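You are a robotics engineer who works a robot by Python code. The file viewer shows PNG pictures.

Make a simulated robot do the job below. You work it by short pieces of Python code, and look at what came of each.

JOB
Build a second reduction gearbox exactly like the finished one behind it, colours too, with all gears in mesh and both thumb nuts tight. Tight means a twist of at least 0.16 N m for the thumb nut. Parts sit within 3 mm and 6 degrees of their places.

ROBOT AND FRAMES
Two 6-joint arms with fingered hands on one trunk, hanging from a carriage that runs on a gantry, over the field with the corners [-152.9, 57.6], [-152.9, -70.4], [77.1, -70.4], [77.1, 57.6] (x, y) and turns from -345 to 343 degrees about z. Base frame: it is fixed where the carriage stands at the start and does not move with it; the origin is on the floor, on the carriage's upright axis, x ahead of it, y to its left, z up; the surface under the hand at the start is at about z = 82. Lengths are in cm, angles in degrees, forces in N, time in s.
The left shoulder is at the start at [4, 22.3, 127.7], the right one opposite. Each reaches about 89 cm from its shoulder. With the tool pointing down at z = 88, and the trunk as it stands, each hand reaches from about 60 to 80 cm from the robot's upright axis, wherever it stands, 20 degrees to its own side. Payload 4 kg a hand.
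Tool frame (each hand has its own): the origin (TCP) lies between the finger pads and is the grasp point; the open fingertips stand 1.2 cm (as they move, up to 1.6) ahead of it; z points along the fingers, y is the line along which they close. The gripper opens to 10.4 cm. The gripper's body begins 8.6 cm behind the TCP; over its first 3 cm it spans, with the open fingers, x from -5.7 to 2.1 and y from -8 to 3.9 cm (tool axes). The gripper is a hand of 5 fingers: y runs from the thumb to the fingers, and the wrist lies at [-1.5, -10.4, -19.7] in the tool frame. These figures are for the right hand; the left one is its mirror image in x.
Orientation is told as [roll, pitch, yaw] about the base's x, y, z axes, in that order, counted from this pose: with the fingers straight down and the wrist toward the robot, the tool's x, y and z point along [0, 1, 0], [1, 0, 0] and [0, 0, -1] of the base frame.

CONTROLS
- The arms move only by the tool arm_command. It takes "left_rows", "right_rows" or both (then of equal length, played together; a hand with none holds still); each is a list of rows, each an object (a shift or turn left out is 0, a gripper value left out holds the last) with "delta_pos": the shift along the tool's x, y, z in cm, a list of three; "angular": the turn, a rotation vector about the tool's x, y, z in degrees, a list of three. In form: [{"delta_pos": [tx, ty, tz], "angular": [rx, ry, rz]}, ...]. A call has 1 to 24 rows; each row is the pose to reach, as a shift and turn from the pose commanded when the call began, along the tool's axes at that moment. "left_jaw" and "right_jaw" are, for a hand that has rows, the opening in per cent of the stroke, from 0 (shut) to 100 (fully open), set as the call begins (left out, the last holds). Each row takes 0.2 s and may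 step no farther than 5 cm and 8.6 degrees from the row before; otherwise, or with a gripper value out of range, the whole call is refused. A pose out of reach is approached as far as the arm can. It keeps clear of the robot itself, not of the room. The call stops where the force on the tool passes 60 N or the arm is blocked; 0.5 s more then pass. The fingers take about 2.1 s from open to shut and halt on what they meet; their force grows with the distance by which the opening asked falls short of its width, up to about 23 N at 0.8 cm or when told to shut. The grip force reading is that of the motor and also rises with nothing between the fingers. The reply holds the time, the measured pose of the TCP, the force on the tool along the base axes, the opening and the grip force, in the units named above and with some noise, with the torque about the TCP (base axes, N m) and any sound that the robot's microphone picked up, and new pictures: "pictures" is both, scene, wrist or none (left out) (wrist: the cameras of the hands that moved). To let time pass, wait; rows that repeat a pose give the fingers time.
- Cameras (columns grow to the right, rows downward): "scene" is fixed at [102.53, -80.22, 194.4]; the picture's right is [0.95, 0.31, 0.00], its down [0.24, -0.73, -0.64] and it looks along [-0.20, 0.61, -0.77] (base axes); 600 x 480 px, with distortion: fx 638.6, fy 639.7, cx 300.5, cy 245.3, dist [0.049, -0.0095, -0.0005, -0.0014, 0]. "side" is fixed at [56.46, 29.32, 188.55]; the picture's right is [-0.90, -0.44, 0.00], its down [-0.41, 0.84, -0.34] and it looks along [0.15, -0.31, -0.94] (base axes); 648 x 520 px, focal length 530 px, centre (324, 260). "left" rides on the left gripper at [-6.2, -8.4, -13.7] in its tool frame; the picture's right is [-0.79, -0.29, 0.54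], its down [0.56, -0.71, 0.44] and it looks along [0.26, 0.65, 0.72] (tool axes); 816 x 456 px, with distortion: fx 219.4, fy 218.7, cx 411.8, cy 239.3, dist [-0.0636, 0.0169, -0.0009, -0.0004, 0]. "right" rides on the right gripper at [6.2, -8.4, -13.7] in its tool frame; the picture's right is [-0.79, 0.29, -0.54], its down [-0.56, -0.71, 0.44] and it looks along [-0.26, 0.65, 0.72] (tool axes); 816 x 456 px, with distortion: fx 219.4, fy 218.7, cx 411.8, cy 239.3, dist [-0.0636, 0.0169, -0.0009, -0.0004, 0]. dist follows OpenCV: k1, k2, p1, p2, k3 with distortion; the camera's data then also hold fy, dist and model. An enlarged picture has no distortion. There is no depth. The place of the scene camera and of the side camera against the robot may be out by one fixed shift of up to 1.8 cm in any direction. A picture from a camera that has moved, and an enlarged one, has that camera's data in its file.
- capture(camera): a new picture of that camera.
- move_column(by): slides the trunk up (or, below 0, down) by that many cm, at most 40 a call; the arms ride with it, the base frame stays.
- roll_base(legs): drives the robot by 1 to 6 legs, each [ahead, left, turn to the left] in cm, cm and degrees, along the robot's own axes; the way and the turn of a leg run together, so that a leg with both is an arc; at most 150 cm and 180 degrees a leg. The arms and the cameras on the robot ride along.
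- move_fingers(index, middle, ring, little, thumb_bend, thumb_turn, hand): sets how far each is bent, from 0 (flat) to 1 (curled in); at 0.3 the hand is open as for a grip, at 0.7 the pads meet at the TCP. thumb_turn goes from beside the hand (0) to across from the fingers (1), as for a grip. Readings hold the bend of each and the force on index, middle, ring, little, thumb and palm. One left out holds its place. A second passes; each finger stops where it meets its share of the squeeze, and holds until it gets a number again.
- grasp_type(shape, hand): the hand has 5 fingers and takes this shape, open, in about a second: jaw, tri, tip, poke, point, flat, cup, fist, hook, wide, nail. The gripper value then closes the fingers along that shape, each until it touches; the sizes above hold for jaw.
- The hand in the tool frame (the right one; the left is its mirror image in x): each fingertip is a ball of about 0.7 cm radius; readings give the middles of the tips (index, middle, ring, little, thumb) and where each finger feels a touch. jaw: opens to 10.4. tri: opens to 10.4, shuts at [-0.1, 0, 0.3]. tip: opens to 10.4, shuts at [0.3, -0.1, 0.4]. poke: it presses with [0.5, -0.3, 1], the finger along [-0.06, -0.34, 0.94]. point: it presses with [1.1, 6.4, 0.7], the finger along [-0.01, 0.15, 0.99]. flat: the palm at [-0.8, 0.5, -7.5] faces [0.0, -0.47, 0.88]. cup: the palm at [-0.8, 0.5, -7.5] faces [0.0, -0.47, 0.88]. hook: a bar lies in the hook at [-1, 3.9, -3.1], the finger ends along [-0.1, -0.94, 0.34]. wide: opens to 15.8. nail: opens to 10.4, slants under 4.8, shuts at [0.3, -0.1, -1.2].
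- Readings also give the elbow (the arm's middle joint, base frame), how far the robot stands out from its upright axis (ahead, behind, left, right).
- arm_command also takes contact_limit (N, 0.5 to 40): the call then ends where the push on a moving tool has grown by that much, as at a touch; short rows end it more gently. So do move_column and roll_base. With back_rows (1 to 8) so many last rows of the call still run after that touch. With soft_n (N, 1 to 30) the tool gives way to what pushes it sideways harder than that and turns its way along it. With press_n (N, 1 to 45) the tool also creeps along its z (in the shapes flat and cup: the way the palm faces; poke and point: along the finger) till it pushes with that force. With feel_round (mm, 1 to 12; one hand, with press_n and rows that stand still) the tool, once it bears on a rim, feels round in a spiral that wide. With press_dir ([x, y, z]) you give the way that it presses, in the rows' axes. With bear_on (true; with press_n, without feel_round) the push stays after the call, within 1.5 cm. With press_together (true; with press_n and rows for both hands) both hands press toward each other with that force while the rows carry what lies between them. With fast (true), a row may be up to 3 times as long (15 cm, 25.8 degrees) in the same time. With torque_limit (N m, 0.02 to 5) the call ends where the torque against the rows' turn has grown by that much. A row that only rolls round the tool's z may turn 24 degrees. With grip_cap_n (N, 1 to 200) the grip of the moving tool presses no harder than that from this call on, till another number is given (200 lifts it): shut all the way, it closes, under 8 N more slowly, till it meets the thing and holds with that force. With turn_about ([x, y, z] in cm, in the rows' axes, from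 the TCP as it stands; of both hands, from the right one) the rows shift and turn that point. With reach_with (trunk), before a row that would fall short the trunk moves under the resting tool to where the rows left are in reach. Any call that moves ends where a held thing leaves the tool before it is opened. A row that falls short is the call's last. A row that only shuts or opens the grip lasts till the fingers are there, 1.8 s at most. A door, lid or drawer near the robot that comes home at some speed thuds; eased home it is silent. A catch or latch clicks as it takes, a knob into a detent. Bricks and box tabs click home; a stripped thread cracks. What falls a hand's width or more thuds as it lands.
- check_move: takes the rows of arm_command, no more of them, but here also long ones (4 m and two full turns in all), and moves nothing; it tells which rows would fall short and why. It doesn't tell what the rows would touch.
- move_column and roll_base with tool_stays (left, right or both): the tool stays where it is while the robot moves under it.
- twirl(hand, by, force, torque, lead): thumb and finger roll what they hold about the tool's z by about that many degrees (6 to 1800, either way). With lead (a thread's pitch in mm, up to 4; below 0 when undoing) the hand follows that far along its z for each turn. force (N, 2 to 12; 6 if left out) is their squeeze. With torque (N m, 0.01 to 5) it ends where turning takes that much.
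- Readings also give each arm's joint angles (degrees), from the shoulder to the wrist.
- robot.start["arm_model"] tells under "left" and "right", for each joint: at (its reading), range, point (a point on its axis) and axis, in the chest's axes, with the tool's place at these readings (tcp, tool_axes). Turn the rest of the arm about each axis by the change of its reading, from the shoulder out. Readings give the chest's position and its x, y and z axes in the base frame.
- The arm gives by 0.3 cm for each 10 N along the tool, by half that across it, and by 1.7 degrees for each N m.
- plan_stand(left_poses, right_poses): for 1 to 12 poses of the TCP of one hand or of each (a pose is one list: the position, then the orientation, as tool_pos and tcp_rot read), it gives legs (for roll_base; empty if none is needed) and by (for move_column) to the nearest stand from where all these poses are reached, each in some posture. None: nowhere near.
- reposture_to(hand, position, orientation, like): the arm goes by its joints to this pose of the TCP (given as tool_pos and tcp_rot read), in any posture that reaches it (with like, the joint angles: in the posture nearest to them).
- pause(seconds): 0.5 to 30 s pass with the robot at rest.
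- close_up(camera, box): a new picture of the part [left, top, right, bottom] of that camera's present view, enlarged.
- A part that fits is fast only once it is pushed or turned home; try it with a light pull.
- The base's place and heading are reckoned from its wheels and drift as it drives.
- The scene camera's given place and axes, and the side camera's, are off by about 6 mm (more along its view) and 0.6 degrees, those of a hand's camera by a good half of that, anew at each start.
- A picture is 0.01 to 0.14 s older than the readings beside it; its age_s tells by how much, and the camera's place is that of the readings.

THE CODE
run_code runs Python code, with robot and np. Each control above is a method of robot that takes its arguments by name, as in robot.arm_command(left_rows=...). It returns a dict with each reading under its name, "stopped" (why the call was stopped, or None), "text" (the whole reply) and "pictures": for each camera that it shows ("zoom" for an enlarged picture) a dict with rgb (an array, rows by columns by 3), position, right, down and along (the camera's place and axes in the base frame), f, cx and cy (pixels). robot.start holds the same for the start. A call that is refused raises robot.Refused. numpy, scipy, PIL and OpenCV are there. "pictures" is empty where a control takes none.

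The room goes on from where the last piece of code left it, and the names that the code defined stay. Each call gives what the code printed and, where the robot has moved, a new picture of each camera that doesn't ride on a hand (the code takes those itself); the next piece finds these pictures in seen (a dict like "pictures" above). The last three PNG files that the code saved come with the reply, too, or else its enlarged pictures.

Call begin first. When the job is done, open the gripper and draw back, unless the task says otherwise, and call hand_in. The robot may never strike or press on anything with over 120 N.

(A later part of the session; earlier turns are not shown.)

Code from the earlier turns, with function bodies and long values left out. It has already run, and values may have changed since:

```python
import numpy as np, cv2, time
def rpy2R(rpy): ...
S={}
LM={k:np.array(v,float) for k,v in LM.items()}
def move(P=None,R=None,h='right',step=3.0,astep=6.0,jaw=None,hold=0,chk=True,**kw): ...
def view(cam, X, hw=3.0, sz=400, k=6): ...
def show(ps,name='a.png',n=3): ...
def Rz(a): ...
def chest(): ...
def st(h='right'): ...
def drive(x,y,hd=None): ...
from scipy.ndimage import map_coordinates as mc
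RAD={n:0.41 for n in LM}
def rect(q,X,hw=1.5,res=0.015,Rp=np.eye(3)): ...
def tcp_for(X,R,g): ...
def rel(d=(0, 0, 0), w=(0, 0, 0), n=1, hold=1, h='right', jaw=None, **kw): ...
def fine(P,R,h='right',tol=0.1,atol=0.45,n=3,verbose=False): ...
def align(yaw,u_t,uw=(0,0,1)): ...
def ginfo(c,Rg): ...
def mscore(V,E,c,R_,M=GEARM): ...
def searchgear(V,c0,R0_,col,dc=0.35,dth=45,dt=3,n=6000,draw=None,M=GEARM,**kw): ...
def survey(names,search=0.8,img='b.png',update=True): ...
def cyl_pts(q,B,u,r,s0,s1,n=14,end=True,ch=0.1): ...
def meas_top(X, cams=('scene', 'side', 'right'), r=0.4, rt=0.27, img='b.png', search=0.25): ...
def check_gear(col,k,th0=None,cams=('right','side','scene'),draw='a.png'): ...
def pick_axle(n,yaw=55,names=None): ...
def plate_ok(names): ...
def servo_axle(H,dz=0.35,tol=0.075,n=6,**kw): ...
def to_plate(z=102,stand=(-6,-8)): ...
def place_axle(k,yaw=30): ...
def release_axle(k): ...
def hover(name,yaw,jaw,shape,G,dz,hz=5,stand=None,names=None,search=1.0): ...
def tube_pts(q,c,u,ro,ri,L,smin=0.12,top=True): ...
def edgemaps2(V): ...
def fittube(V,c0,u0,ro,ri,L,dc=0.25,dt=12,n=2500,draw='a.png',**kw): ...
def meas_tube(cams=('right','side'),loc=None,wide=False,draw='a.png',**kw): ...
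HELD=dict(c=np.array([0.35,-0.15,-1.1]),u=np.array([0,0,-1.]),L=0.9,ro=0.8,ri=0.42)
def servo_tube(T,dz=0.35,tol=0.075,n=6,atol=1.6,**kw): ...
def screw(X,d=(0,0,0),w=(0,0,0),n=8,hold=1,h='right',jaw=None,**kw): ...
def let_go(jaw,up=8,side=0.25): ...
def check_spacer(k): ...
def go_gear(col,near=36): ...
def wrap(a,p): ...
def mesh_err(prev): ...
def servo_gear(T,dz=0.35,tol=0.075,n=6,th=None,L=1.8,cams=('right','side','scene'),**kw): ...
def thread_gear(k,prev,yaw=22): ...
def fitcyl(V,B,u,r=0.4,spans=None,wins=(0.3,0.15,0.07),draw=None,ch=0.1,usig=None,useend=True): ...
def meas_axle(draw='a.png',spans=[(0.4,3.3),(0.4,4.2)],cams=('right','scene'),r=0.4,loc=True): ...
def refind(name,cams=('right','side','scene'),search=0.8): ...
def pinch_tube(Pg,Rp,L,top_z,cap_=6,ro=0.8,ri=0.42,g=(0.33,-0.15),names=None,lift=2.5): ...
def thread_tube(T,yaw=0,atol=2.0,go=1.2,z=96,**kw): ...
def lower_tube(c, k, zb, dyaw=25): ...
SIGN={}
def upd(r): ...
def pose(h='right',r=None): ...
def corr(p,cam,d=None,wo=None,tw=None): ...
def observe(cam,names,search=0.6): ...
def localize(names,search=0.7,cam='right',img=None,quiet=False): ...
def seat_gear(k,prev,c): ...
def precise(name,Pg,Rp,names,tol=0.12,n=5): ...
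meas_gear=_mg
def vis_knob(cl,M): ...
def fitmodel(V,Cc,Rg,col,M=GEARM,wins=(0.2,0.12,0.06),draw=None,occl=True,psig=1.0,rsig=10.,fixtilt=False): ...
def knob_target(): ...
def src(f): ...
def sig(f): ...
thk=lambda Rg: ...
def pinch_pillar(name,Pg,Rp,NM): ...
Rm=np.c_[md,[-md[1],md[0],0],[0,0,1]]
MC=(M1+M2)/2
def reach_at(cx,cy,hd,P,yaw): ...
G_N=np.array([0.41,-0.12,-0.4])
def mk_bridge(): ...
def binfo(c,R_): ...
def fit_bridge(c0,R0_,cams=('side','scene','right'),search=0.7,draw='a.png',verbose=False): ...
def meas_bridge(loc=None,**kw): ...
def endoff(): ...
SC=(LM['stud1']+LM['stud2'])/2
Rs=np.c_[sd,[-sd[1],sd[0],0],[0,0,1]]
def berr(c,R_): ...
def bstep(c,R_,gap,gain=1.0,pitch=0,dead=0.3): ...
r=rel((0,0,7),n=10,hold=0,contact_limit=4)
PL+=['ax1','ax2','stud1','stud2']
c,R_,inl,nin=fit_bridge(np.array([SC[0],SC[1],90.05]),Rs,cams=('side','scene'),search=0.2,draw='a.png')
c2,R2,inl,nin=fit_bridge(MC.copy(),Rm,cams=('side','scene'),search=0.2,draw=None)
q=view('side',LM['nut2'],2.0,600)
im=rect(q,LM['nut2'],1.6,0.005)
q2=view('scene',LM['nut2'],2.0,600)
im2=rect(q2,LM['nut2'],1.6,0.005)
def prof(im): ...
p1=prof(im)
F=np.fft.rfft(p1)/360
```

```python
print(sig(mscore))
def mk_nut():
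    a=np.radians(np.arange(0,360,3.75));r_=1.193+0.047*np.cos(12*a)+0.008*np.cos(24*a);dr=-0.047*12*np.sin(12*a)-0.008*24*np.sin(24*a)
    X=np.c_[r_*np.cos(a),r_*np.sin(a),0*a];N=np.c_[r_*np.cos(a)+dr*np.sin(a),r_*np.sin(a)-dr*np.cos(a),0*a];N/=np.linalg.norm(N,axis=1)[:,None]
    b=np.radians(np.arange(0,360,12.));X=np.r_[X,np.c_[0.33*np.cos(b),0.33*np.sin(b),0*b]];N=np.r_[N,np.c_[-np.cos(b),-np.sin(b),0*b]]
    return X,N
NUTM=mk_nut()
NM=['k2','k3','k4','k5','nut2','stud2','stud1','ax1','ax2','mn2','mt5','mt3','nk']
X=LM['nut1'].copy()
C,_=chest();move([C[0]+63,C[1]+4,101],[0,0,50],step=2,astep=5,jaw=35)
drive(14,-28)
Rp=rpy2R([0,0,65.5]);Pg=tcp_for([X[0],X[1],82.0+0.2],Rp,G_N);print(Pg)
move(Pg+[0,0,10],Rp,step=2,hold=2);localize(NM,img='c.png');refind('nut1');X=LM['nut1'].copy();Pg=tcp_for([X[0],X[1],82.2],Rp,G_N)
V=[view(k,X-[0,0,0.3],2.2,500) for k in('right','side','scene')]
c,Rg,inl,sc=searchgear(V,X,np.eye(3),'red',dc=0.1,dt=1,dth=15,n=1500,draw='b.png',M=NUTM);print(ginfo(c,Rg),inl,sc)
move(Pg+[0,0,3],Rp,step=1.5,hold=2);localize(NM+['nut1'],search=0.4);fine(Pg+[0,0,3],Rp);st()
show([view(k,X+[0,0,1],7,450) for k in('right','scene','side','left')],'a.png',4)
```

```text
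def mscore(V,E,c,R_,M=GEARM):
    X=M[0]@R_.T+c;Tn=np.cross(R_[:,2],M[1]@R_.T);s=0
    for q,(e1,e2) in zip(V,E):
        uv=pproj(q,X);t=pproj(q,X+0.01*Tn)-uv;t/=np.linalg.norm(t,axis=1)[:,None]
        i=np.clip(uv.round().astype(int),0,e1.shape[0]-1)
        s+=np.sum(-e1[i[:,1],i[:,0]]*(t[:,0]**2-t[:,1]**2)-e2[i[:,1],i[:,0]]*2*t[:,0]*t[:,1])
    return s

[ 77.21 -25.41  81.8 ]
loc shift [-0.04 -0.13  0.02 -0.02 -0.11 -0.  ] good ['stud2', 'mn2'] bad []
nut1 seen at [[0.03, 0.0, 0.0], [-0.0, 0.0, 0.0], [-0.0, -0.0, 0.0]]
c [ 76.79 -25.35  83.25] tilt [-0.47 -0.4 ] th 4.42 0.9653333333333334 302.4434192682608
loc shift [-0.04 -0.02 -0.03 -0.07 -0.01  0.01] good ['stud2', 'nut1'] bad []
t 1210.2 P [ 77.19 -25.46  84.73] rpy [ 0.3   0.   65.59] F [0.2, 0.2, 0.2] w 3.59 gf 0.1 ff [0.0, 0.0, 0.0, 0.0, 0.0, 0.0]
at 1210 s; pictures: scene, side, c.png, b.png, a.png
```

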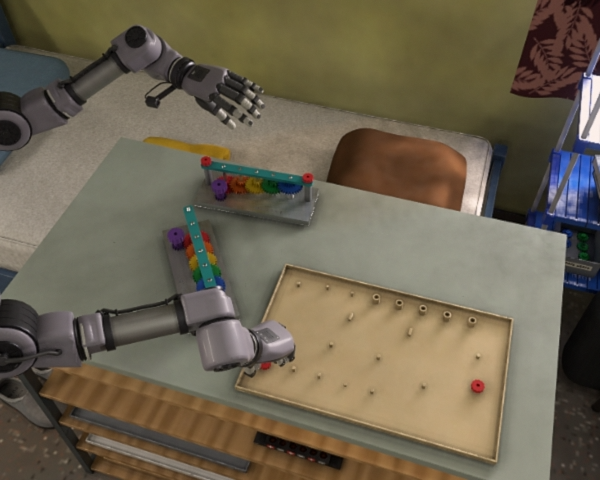

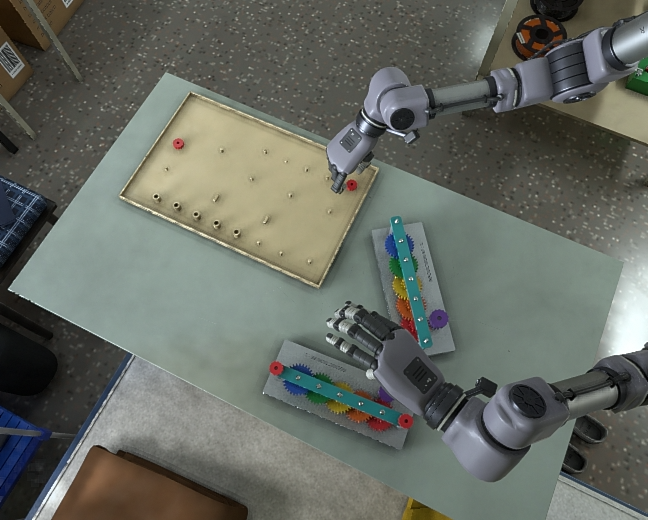

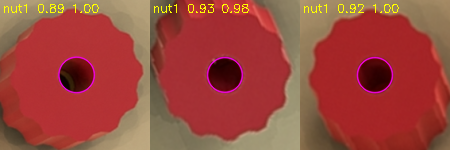

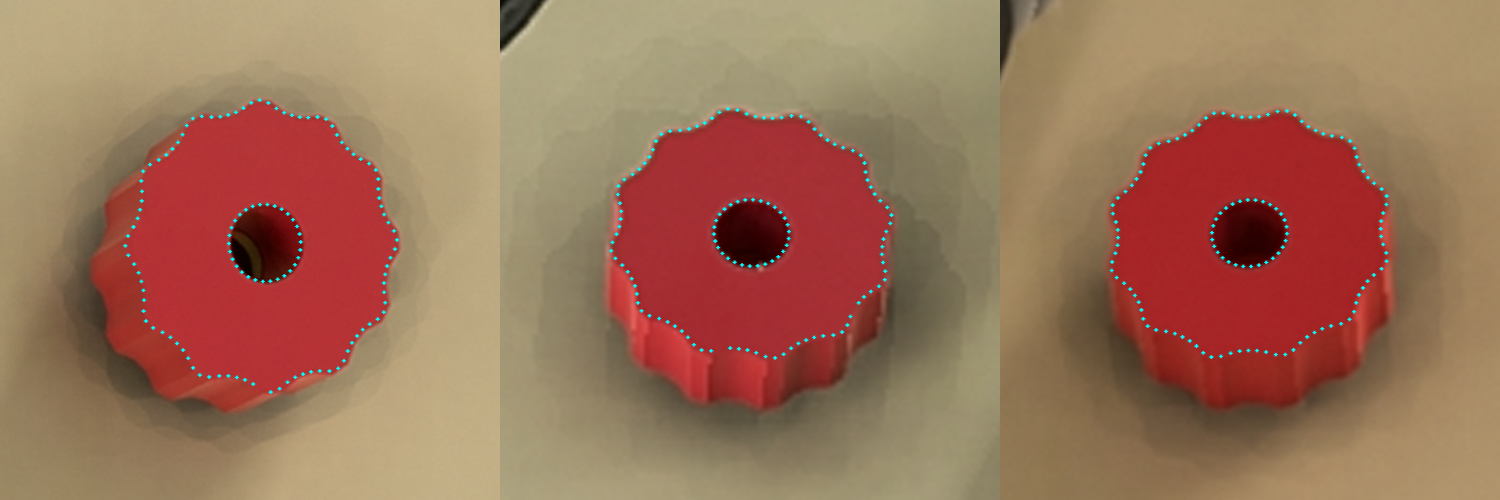

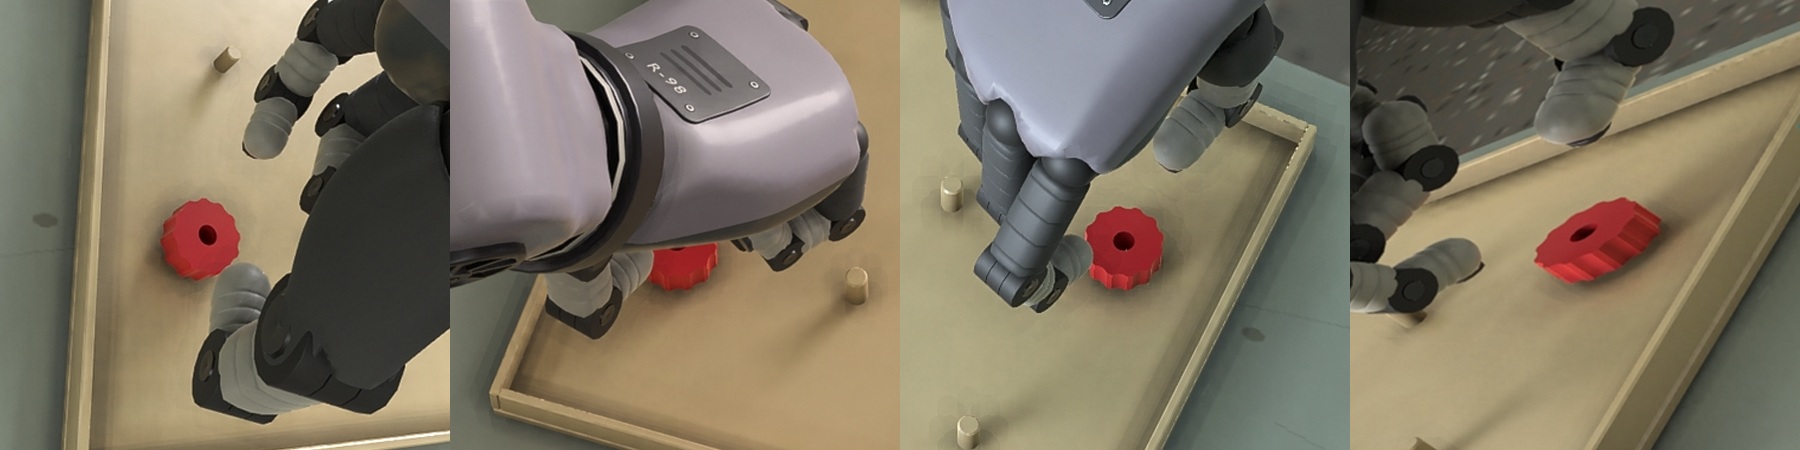

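```python
for k in(3,4,5):
    RAD['ax%d'%k]=RAD['ax1']
    if isinstance(SIGN,dict): SIGN['ax%d'%k]=SIGN['ax1']
    elif isinstance(SIGN,set): SIGN.add('ax%d'%k)
    elif 'ax%d'%k not in SIGN: SIGN=list(SIGN)+['ax%d'%k]
    LM['ax%d'%k]=LM['h%d'%k]*[1,1,0]+[0.01,0.02,90.25]
G_N=np.array([0.37,-0.17,-0.4])
def pick_nut(name,yaw,NM,th):
    X=LM[name];nm=NM+[name];Rp=rpy2R([0,0,yaw]);Pg=tcp_for([X[0],X[1],82.2],Rp,G_N)
    r=move(Pg+[0,0,1.6],Rp,step=0.6,hold=2,contact_limit=3);assert not r['stopped']
    precise('',Pg+[0,0,1.6],Rp,nm,tol=0.12)
    r=move(Pg+[0,0,0.3],Rp,step=0.4,hold=2,contact_limit=3);assert not r['stopped']
    precise('',Pg+[0,0,0.3],Rp,nm,tol=0.09);st()
    r=rel(hold=6,press_n=2);st();print(S['right_fingertips'],S.get('right_touch'))
    V=[view(k,X-[0,0,0.3],3.5,450) for k in('right','scene','side','left')]
    r=rel(jaw=0,hold=9,grip_cap_n=7,press_n=2);st();print(S['right_fingertips'],S.get('right_touch'))
    V+=[view(k,X-[0,0,0.3],3.5,450) for k in('right','scene','side','left')];show(V,'b.png',4)
    P,R=pose();HELD.clear();HELD.update(c=R.T@(X-P),R=R.T@Rz(th),col='red')
    r=rel((0,0,2.4),n=4,hold=3);st();print(S['right_fingertips'],S.get('right_touch'))
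    return meas_gear(M=NUTM,hw=2.5,loc=None,wide=True,dth=15,dt=8,dc=0.3,n=4000)
c,Rg=pick_nut('nut1',70,NM+['ax3','ax4','ax5'],4.4)
```

```text
loc shift [-0.09 -0.05 -0.03 -0.02 -0.01 -0.01] good ['stud2', 'nut1'] bad []
   err [ 0.08  0.23 -0.13]
loc shift [ 0.12  0.13 -0.08 -0.02 -0.01 -0.01] good ['stud2', 'nut1'] bad []
   err [ 0.   -0.03  0.19]
loc shift [ 0.04  0.    0.07  0.06 -0.06  0.07] good ['k2', 'nut1'] bad []
   err [-0.2  -0.05 -0.13]
loc shift [-0.03 -0.15  0.06 -0.08 -0.04  0.04] good ['k2', 'nut1'] bad []
   err [ 0.02 -0.03 -0.05]
t 1214.0 P [ 77.17 -25.28  82.15] rpy [-0.08 -0.15 69.74] F [-0.2, -0.2, -0.1] w 3.59 gf 0.0 ff [0.0, 0.0, 0.0, 0.1, 0.1, 0.0]
t 1215.9 P [ 77.16 -25.43  81.71] rpy [-0.1   0.3  69.84] F [0.8, 0.4, 3.3] w 3.62 gf 0.0 ff [2.6, 0.1, 0.0, 0.0, 0.6, 0.1]
[[0.79, 2.37, -1.19], [-1.03, -0.31, -4.74], [-2.63, -0.76, -5.51], [-4.23, -1.08, -6.2], [-0.04, -2.62, -1.31]] [[1.12, 1.99, -0.44], None, None, None, [0.5, -2.1, -0.52]]
t 1218.3 P [ 77.2  -25.38  81.83] rpy [ 0.    0.4  69.94] F [-0.4, -0.3, 0.7] w 1.97 gf 6.8 ff [5.9, 0.0, 0.1, 0.0, 6.8, 0.0]
[[0.71, 1.51, -1.18], [-1.06, -0.29, -5.81], [-2.68, -0.55, -6.48], [-4.22, -0.8, -6.97], [0.08, -1.89, -1.27]] [[0.6, 0.93, -1.12], None, None, None, [0.16, -1.35, -1.19]]
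t 1219.8 P [ 77.15 -25.41  84.24] rpy [ 0.    0.4  69.94] F [0.6, -0.4, -0.2] w 1.95 gf 7.2 ff [5.7, 0.0, 0.0, 0.0, 5.5, 0.0]
[[0.71, 1.51, -1.18], [-0.97, -0.2, -5.88], [-2.7, -0.5, -6.44], [-4.33, -0.82, -7.0], [0.08, -1.89, -1.27]] [[0.62, 1.03, -1.16], None, None, None, [0.09, -1.36, -1.2]]
c [ 76.78 -25.31  85.37] tilt [-2.   -0.56] th 7.93 inl 0.90 sc 146 tool [ 0.38 -0.04 -1.12] [ 1.69 -1.61]
at 1220 s; pictures: scene, side, b.png, a.png
```

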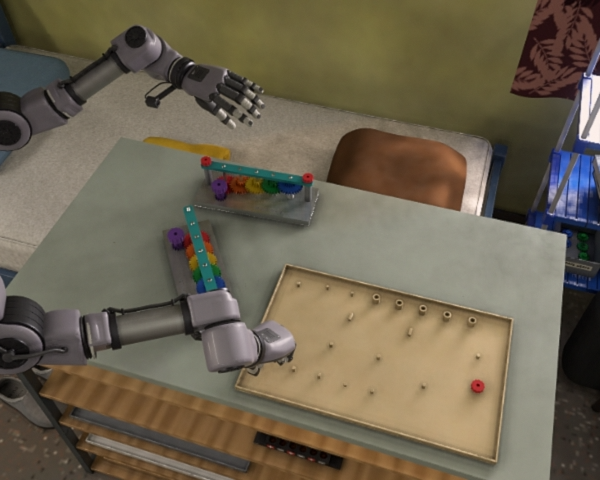

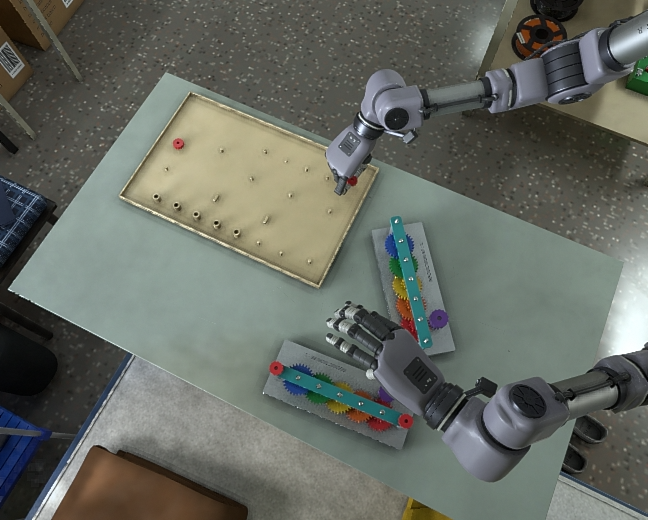

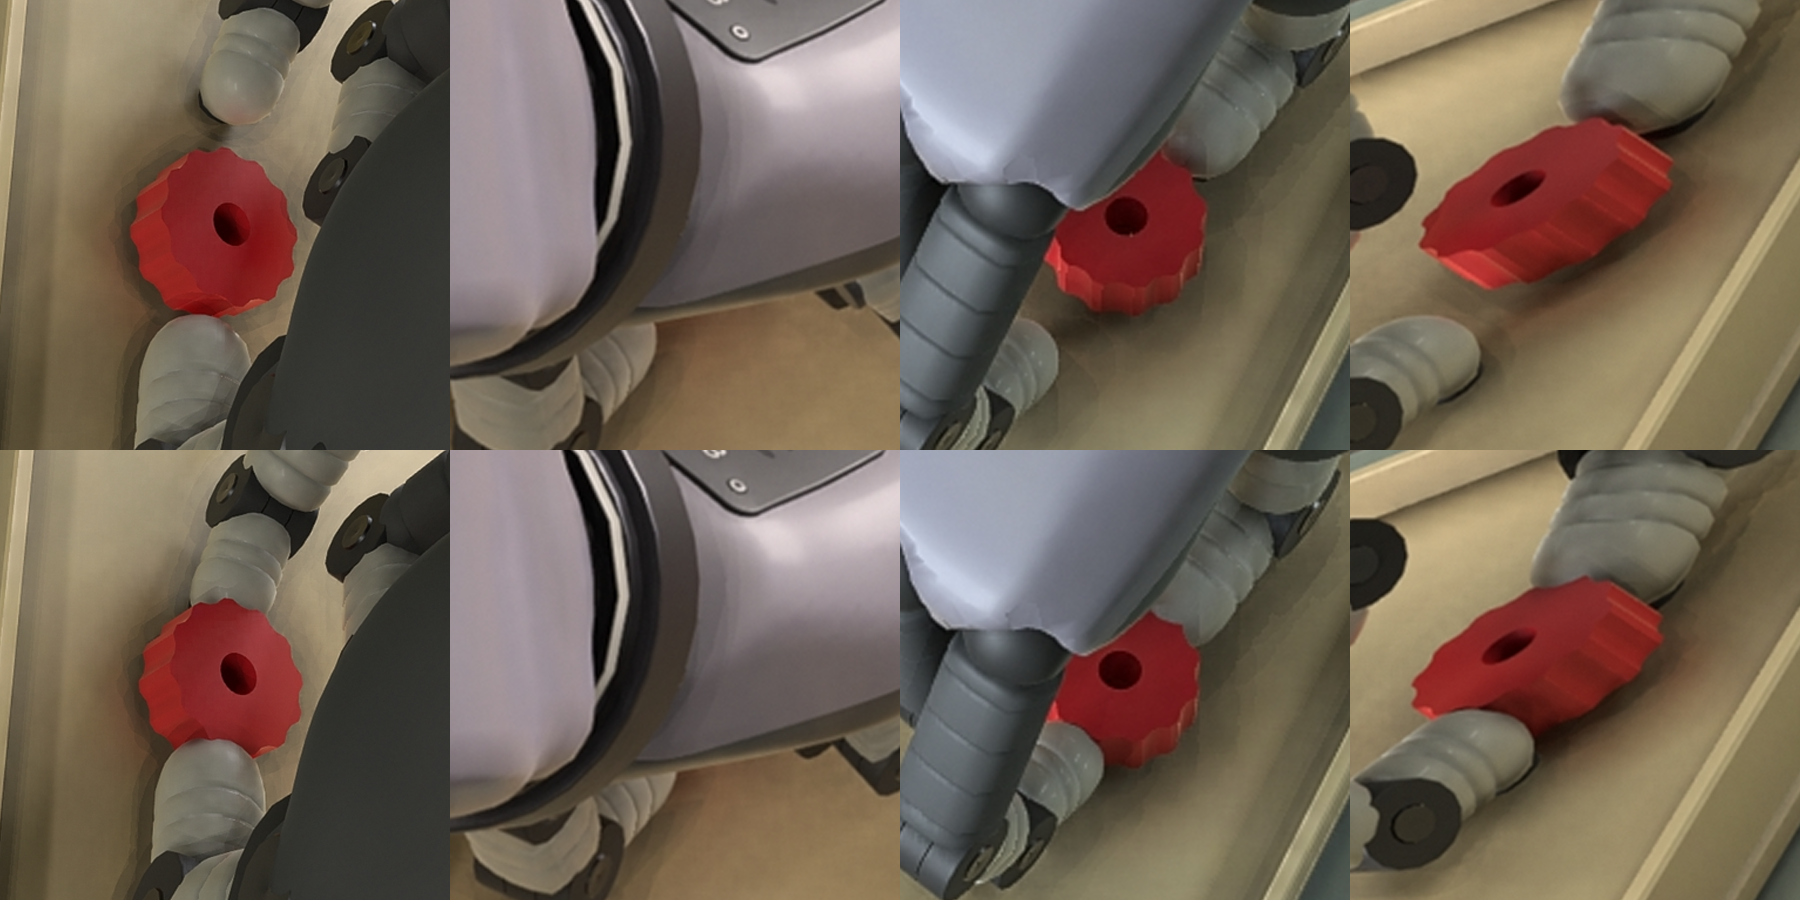

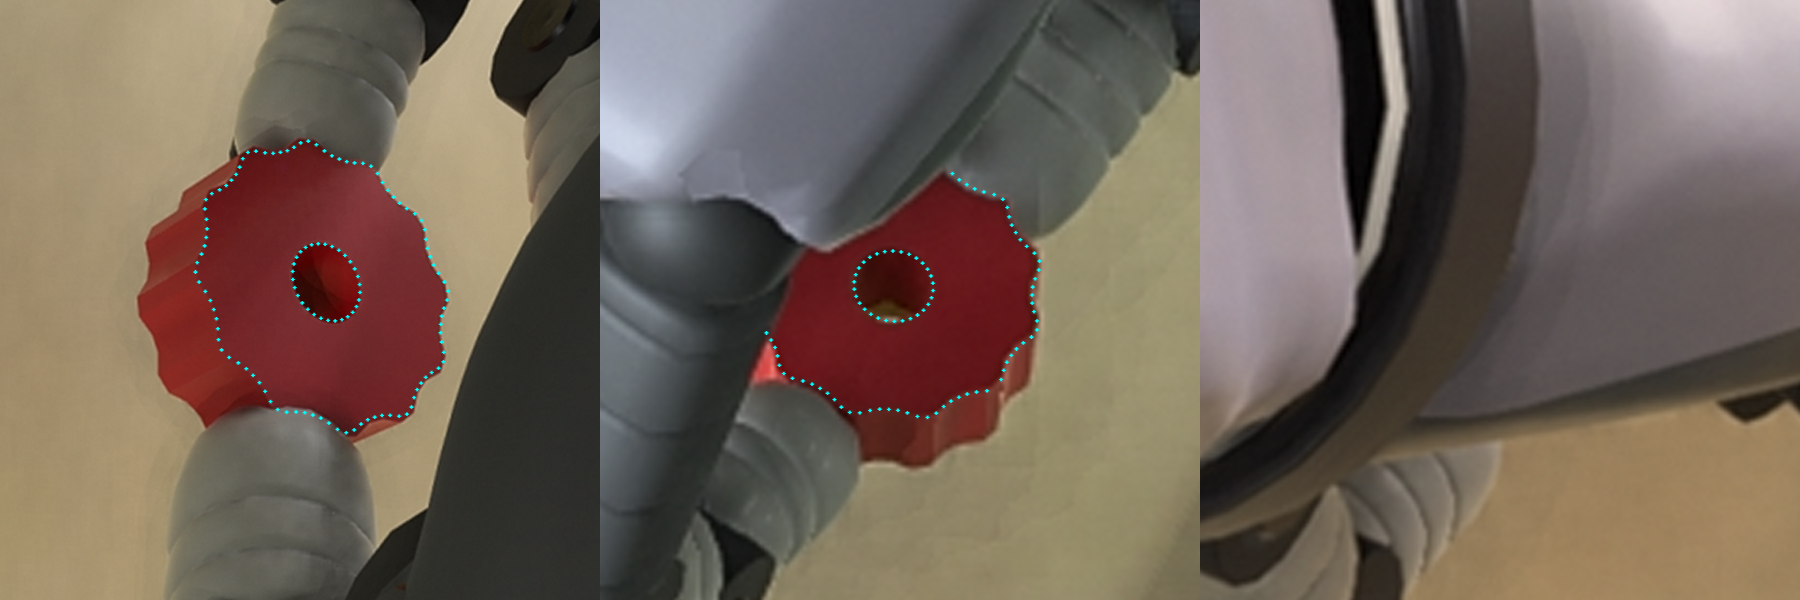

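```python
HELD['c']=np.array([0.37,-0.15,-1.35])
to_plate(100,stand=(-2,-16))
PL[:]=['mk','mn1','mn2','mt1','mt3','mt5','nk','stud1','stud2','ax1','ax2','ax3','ax4','ax5','k2','k3','k4']
plate_ok(['stud1','nk','ax1'])
T=LM['stud2'].copy();YN=40
Rt=align(YN,HELD['R'][:,2]);Pt=tcp_for(T+[0,0,1.2+4],Rt,HELD['c'])
move(Pt,Rt,step=1.5,astep=4,hold=2);localize(PL,img='c.png')
c,Rg=meas_gear(M=NUTM,hw=2.5,wide=True,dth=15,dt=6,dc=0.3,n=4000)
Rt=align(YN,HELD['R'][:,2]);Pt=tcp_for(T+[0,0,1.2+1.2],Rt,HELD['c']);move(Pt,Rt,step=0.8,hold=2)
PL.remove('stud2')
c,Rg=meas_gear(M=NUTM,hw=2.5,wide=True,dth=8,dt=4,dc=0.25,n=2000)
ok=servo_gear(T,dz=0.3,L=1.2,M=NUTM,hw=2.5,tol=0.06);print(ok);st()
show([view(k,T+[0,0,0.3],2.5,450) for k in('right','scene','side','left')],'b.png',4)
```

```text
plate check [[0.0, 0.0, 0.0], [-0.0, 0.01, 0.0], [-0.0, -0.02, 0.0]]
loc shift [-0.09  0.26  0.02 -0.01  0.02  0.05] good ['mk', 'mn2', 'nk', 'stud1', 'stud2', 'ax1', 'ax2', 'ax3', 'ax4', 'ax5'] bad []
loc shift [-0.03 -0.01  0.03 -0.04 -0.03  0.03] good ['mk', 'mn2'] bad []
c [ 63.69 -17.83  96.06] tilt [0.59 0.43] th -21.59 inl 0.94 sc 172 tool [ 0.27 -0.01 -1.51] [ 1.45 -0.81]
loc shift [-0.06 -0.33 -0.01  0.03 -0.03 -0.01] good ['mk'] bad []
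c [ 63.66 -18.45  93.53] tilt [ 0.74 -0.64] th -21.72 inl 0.95 sc 88 tool [ 0.11 -0.19 -1.82] [ 0.31 -0.95]
c [ 63.77 -18.05  93.22] tilt [0.41 0.18] th -21.71 inl 0.94 sc 169 tool [ 0.06 -0.11 -1.73] [ 1.17 -0.77]
   e [-0.01 -0.02 -0.87] w [0. 0. 0.]
c [ 63.79 -18.15  92.35] tilt [0.07 0.35] th -21.76 inl 0.93 sc 168 tool [ 0.33 -0.06 -1.4 ] [ 1.57 -0.82]
   e [-0.04  0.08 -0.  ] w [0. 0. 0.]
c [ 63.73 -18.04  92.33] tilt [ 0.25 -0.01] th -21.72 inl 0.95 sc 172 tool [ 0.38 -0.17 -1.49] [ 1.13 -0.97]
   e [ 0.02 -0.03  0.02] w [0. 0. 0.]
True
t 1229.0 P [ 64.06 -18.23  90.82] rpy [ 1.3   1.16 40.12] F [-0.2, -0.4, 0.9] w 1.95 gf 6.8 ff [5.6, 0.0, 0.0, 0.0, 5.7, 0.1]
at 1229 s; pictures: scene, side, c.png, a.png, b.png
```

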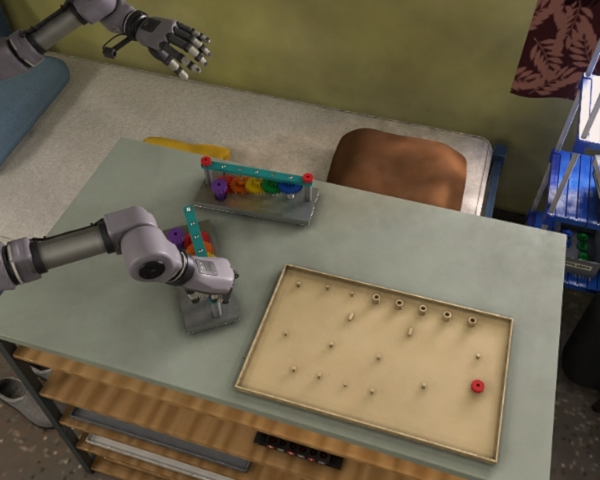

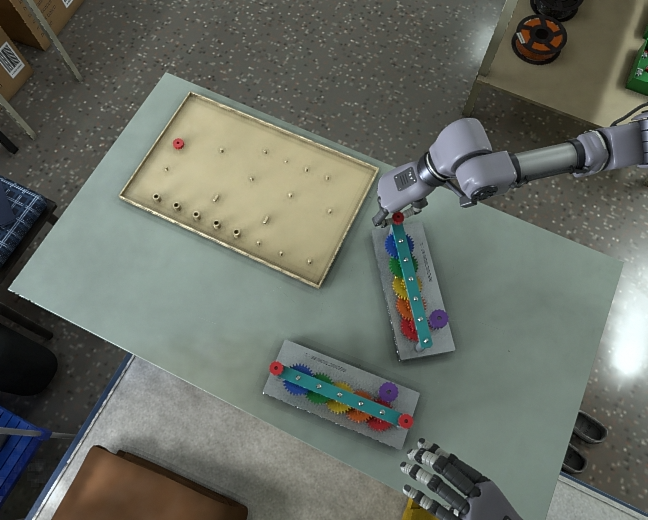

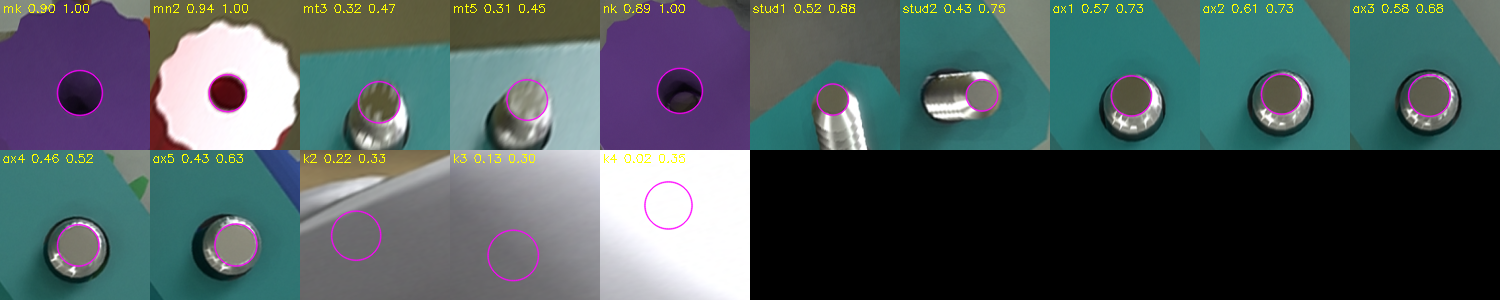

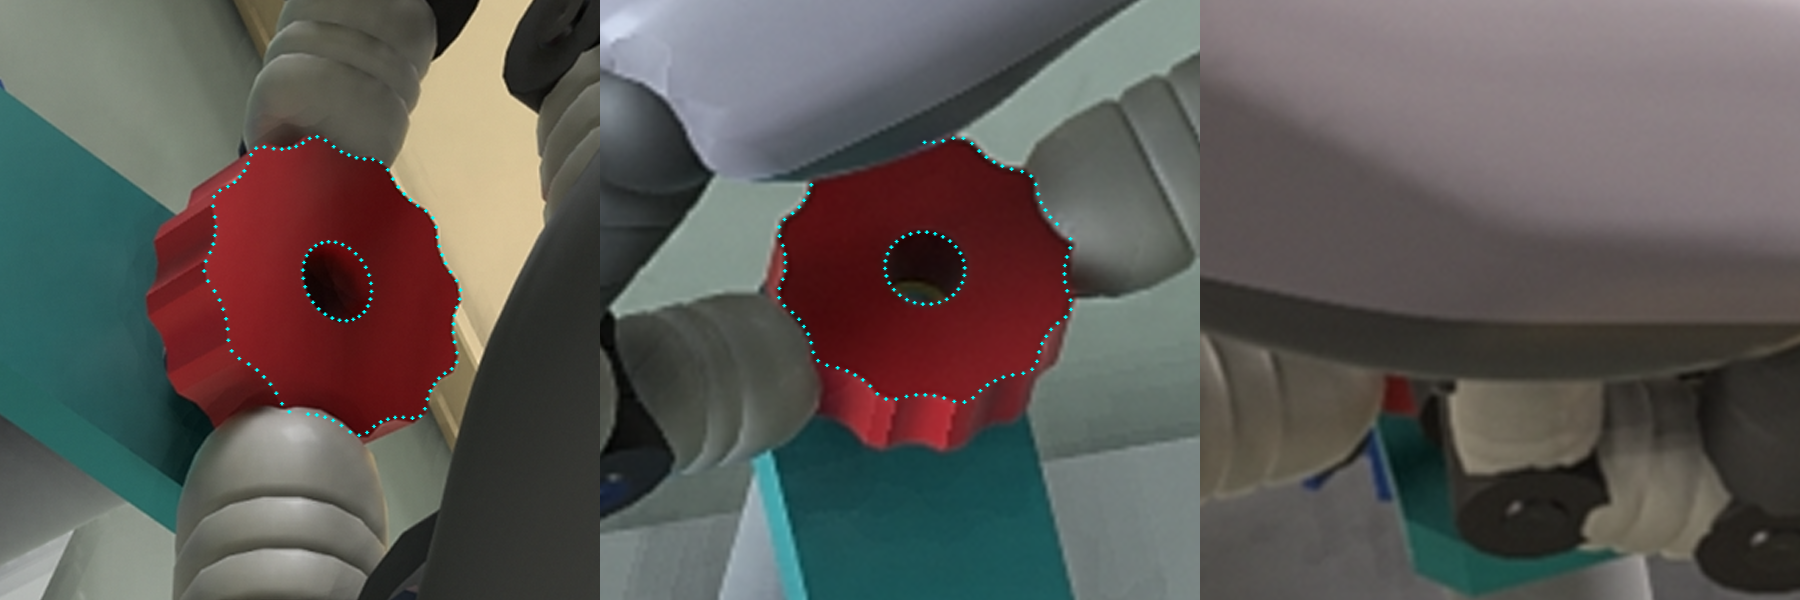

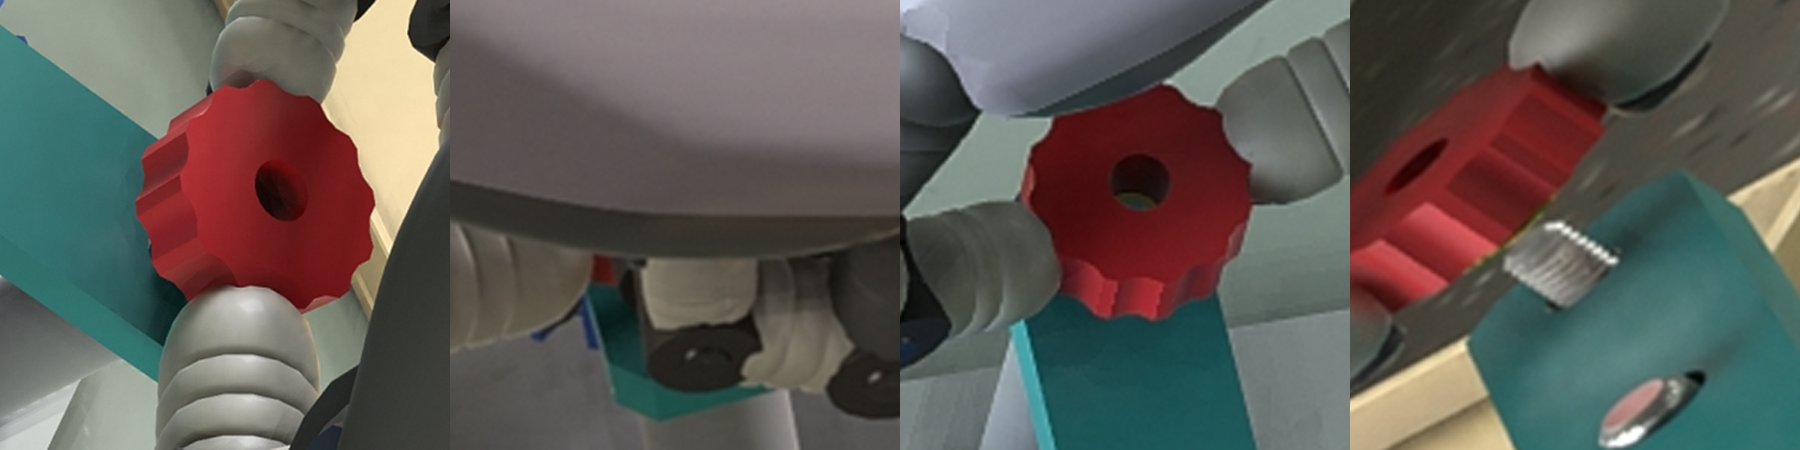

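```python
def nutm(draw='a.png',cams=('right','side','scene'),dth=15,dc=0.2,c0=None):
    localize(PL,quiet=True,search=0.55)
    P,R=pose();c0=P+R@HELD['c'] if c0 is None else np.array(c0);V=[view(k,c0-[0,0,0.4],2.5,600) for k in cams]
    c,Rg,inl,sc=searchgear(V,c0,Rz(np.degrees(np.arctan2(*(R@HELD['R'])[[1,0],0]))),'red',dc=dc,dth=dth,dt=4,n=3000,draw=draw,M=NUTM)
    HELD.update(c=R.T@(c-P),R=R.T@Rg);print(ginfo(c,Rg),'off',(c-T).round(2),'inl %.2f sc %d'%(inl,sc),'tool',HELD['c']);return c,Rg
P0=pose()[0];r=rel((0,0,-0.75),n=12,hold=2,contact_limit=2);print(r['stopped'],pose()[0]-P0);st();print(r['text'][-600:])
c,Rg=nutm(dth=6)
show([view(k,T+[0,0,0.3],2.5,450) for k in('right','scene','side','left')],'b.png',4)
```

```text
STOPPED: stopped in row 13 (right hand): the force on the tool changed by as much as was asked; the commanded pose now 
stopped in row 13 (right hand): the force on the tool changed by as much as was asked; the commanded pose now lies on the row's line, as far along as the tool got [-0.14 -0.03 -0.77]
t 1232.2 P [ 63.92 -18.26  90.05] rpy [ 1.3   1.1  40.12] F [1.1, -0.7, -1.5] w 1.92 gf 6.8 ff [6.1, 0.1, 0.0, 0.1, 6.1, 0.0]
-, -, [0.18, -1.41, -1.3]]
right_joint angles: [1.9, 27.4, 0.0, 87.3, 29.5, -53.6, -1.1]
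right_elbow: [28.9, -39.76, 113.11]
right joints allow a turn about the tool's z of: [150.0, -90.0]
trunk travel left (down, up): [-61.0, 19.0]
robot x, y, heading: [-1.84, -15.38, 40.6]
stands out: [65.6, 9.4, 28.6, 51.0]
chest position: [-2.0, -15.59, 143.7]
chest axes: [[0.7627, 0.6467, -0.0001], [-0.6467, 0.7627, -0.0001], [0.0, 0.0001, 1.0]]
stopped in row 13 (right hand): the force on the tool changed by as much as was asked; the commanded pose now lies on the row's line, as far along as the tool got
c [ 63.75 -18.06  91.62] tilt [-1.13  0.7 ] th -21.71 off [0.   0.01 0.78] inl 0.98 sc 168 tool [ 0.28 -0.08 -1.53]
at 1232 s; pictures: scene, side, a.png, b.png
```

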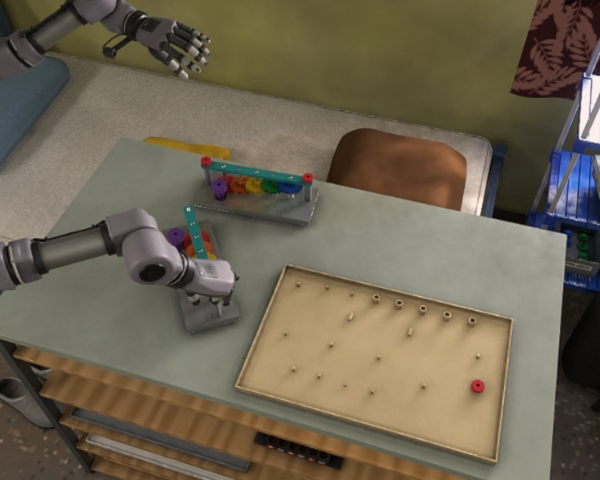

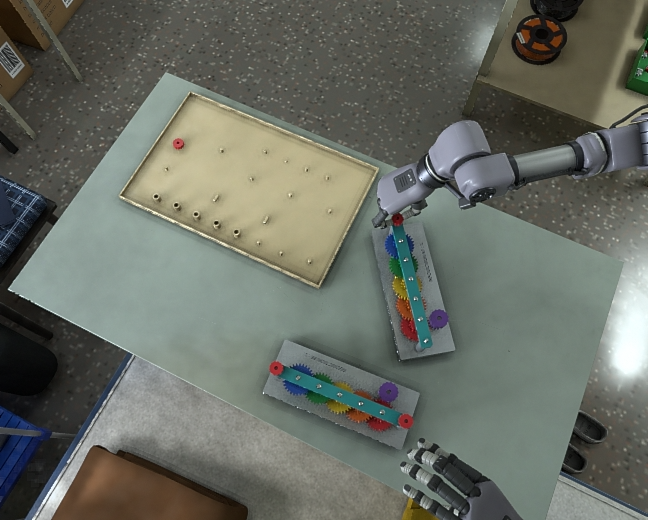

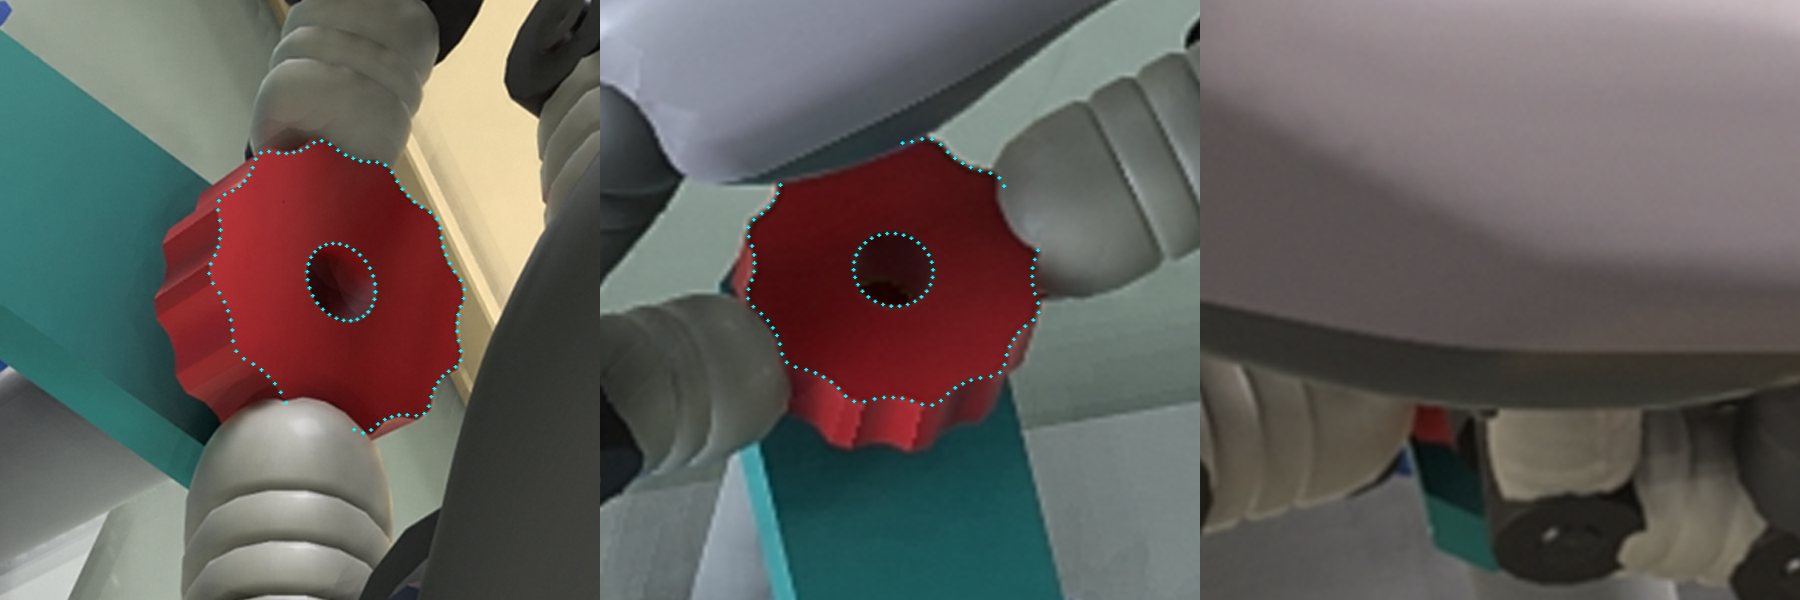

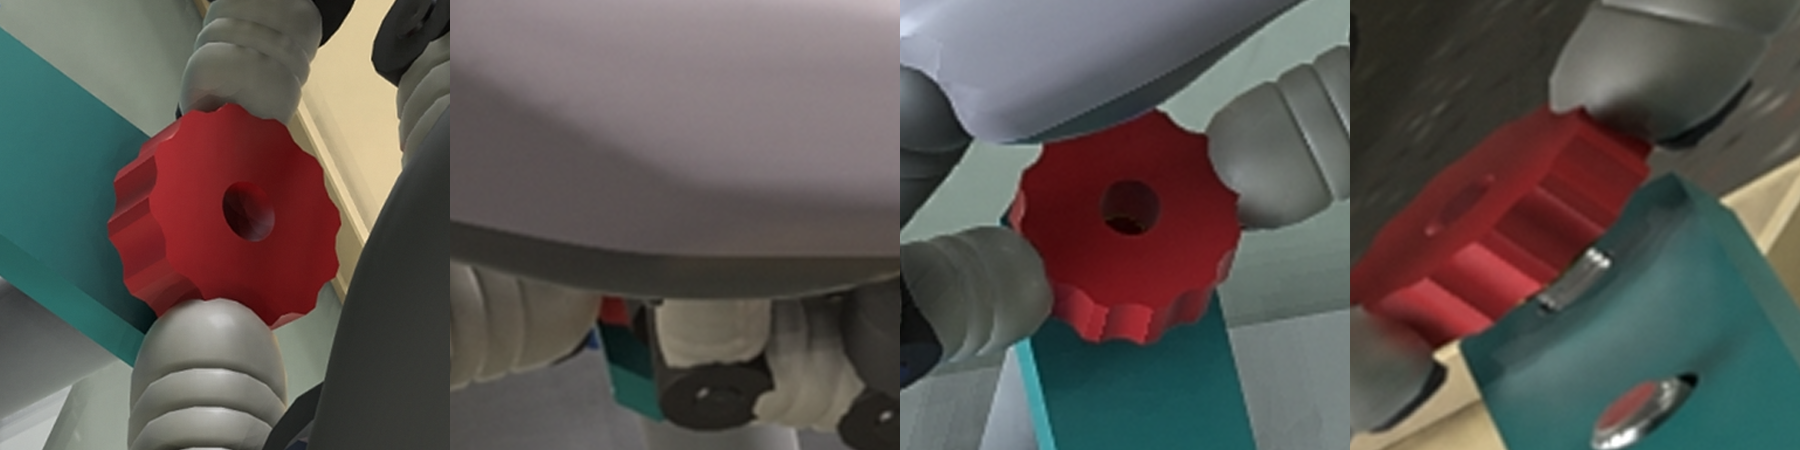

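```python
r=upd(robot.twirl(hand='right',by=360,force=5,torque=0.08,lead=1.0));st();print(r['stopped']);print(r['text'])
c,Rg=nutm()
show([view(k,T+[0,0,0.3],2.5,450) for k in('right','scene','side','left')],'b.png',4)
```

```text
>> fingers rolled: 360.0
  >> strokes: 4
t 1260.9 P [ 63.81 -17.92  90.25] rpy [ 1.7   1.1  40.22] F [-0.5, 0.5, 1.2] w 2.88 gf 0.0 ff [0.0, 0.1, 0.1, 0.0, 0.0, 0.0]
None
time: 1260.9
left_tool_pos: [42.82, 24.83, 109.69]
left_tcp_rot: [26.2, -41.3, -36.1]
left_force: [-0.7, -0.1, 0.2]
left_mean force: [0.14, 0.06, 0.11]
left_ft_torque: [0.0, 0.04, 0.01]
left_width: 10.37
left_grasp_force: 0.2
left_shape: jaw
left_bend: [0.3, 0.3, 0.3, 0.3, 0.3, 0.98]
left_finger forces: [0.0, 0.0, 0.0, 0.0, 0.0, 0.0]
left_fingertips: [[-1.09, 5.75, 0.26], [1.0, 5.85, 0.46], [3.13, 5.86, -0.02], [5.57, 5.5, -1.79], [0.01, -5.91, 0.25]]
left_joint angles: [17.0, -9.0, 0.0, 97.1, 57.6, -64.1, -77.7]
left_elbow: [-0.01, 8.38, 112.06]
right_tool_pos: [63.76, -17.84, 90.33]
right_tcp_rot: [1.7, 1.1, 40.2]
right_force: [-0.5, 0.5, 1.2]
right_mean force: [-0.32, 0.42, -0.08]
right_ft_torque: [-0.02, 0.0, 0.01]
right_width: 2.88
right_grasp_force: 0.0
right_shape: nail
right_bend: [0.71, 0.93, 0.95, 0.96, 0.5, 1.0]
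right_finger forces: [0.0, 0.1, 0.1, 0.0, 0.0, 0.0]
right_fingertips: [[0.77, 2.04, -1.18], [-0.97, -0.33, -4.72], [-2.6, -0.67, -5.51], [-4.2, -0.93, -6.24], [0.05, -2.31, -1.34]]
right_joint angles: [1.6, 27.2, 0.0, 87.8, 29.4, -53.8, -1.0]
right_elbow: [28.67, -39.41, 113.24]
trunk travel left (down, up): [-61.0, 19.0]
robot x, y, heading: [-1.84, -15.38, 40.6]
stands out: [65.6, 9.4, 28.6, 50.6]
chest position: [-2.0, -15.58, 143.7]
chest axes: [[0.7627, 0.6468, 0.0], [-0.6468, 0.7627, 0.0], [0.0, 0.0, 1.0]]
fingers rolled: 360.0
strokes: 4
c [ 63.75 -18.07  91.53] tilt [-1.28  0.49] th -9.74 off [-0.    0.    0.68] inl 0.96 sc 154 tool [-0.11 -0.01 -1.25]
at 1261 s; pictures: scene, side, a.png, b.png
```

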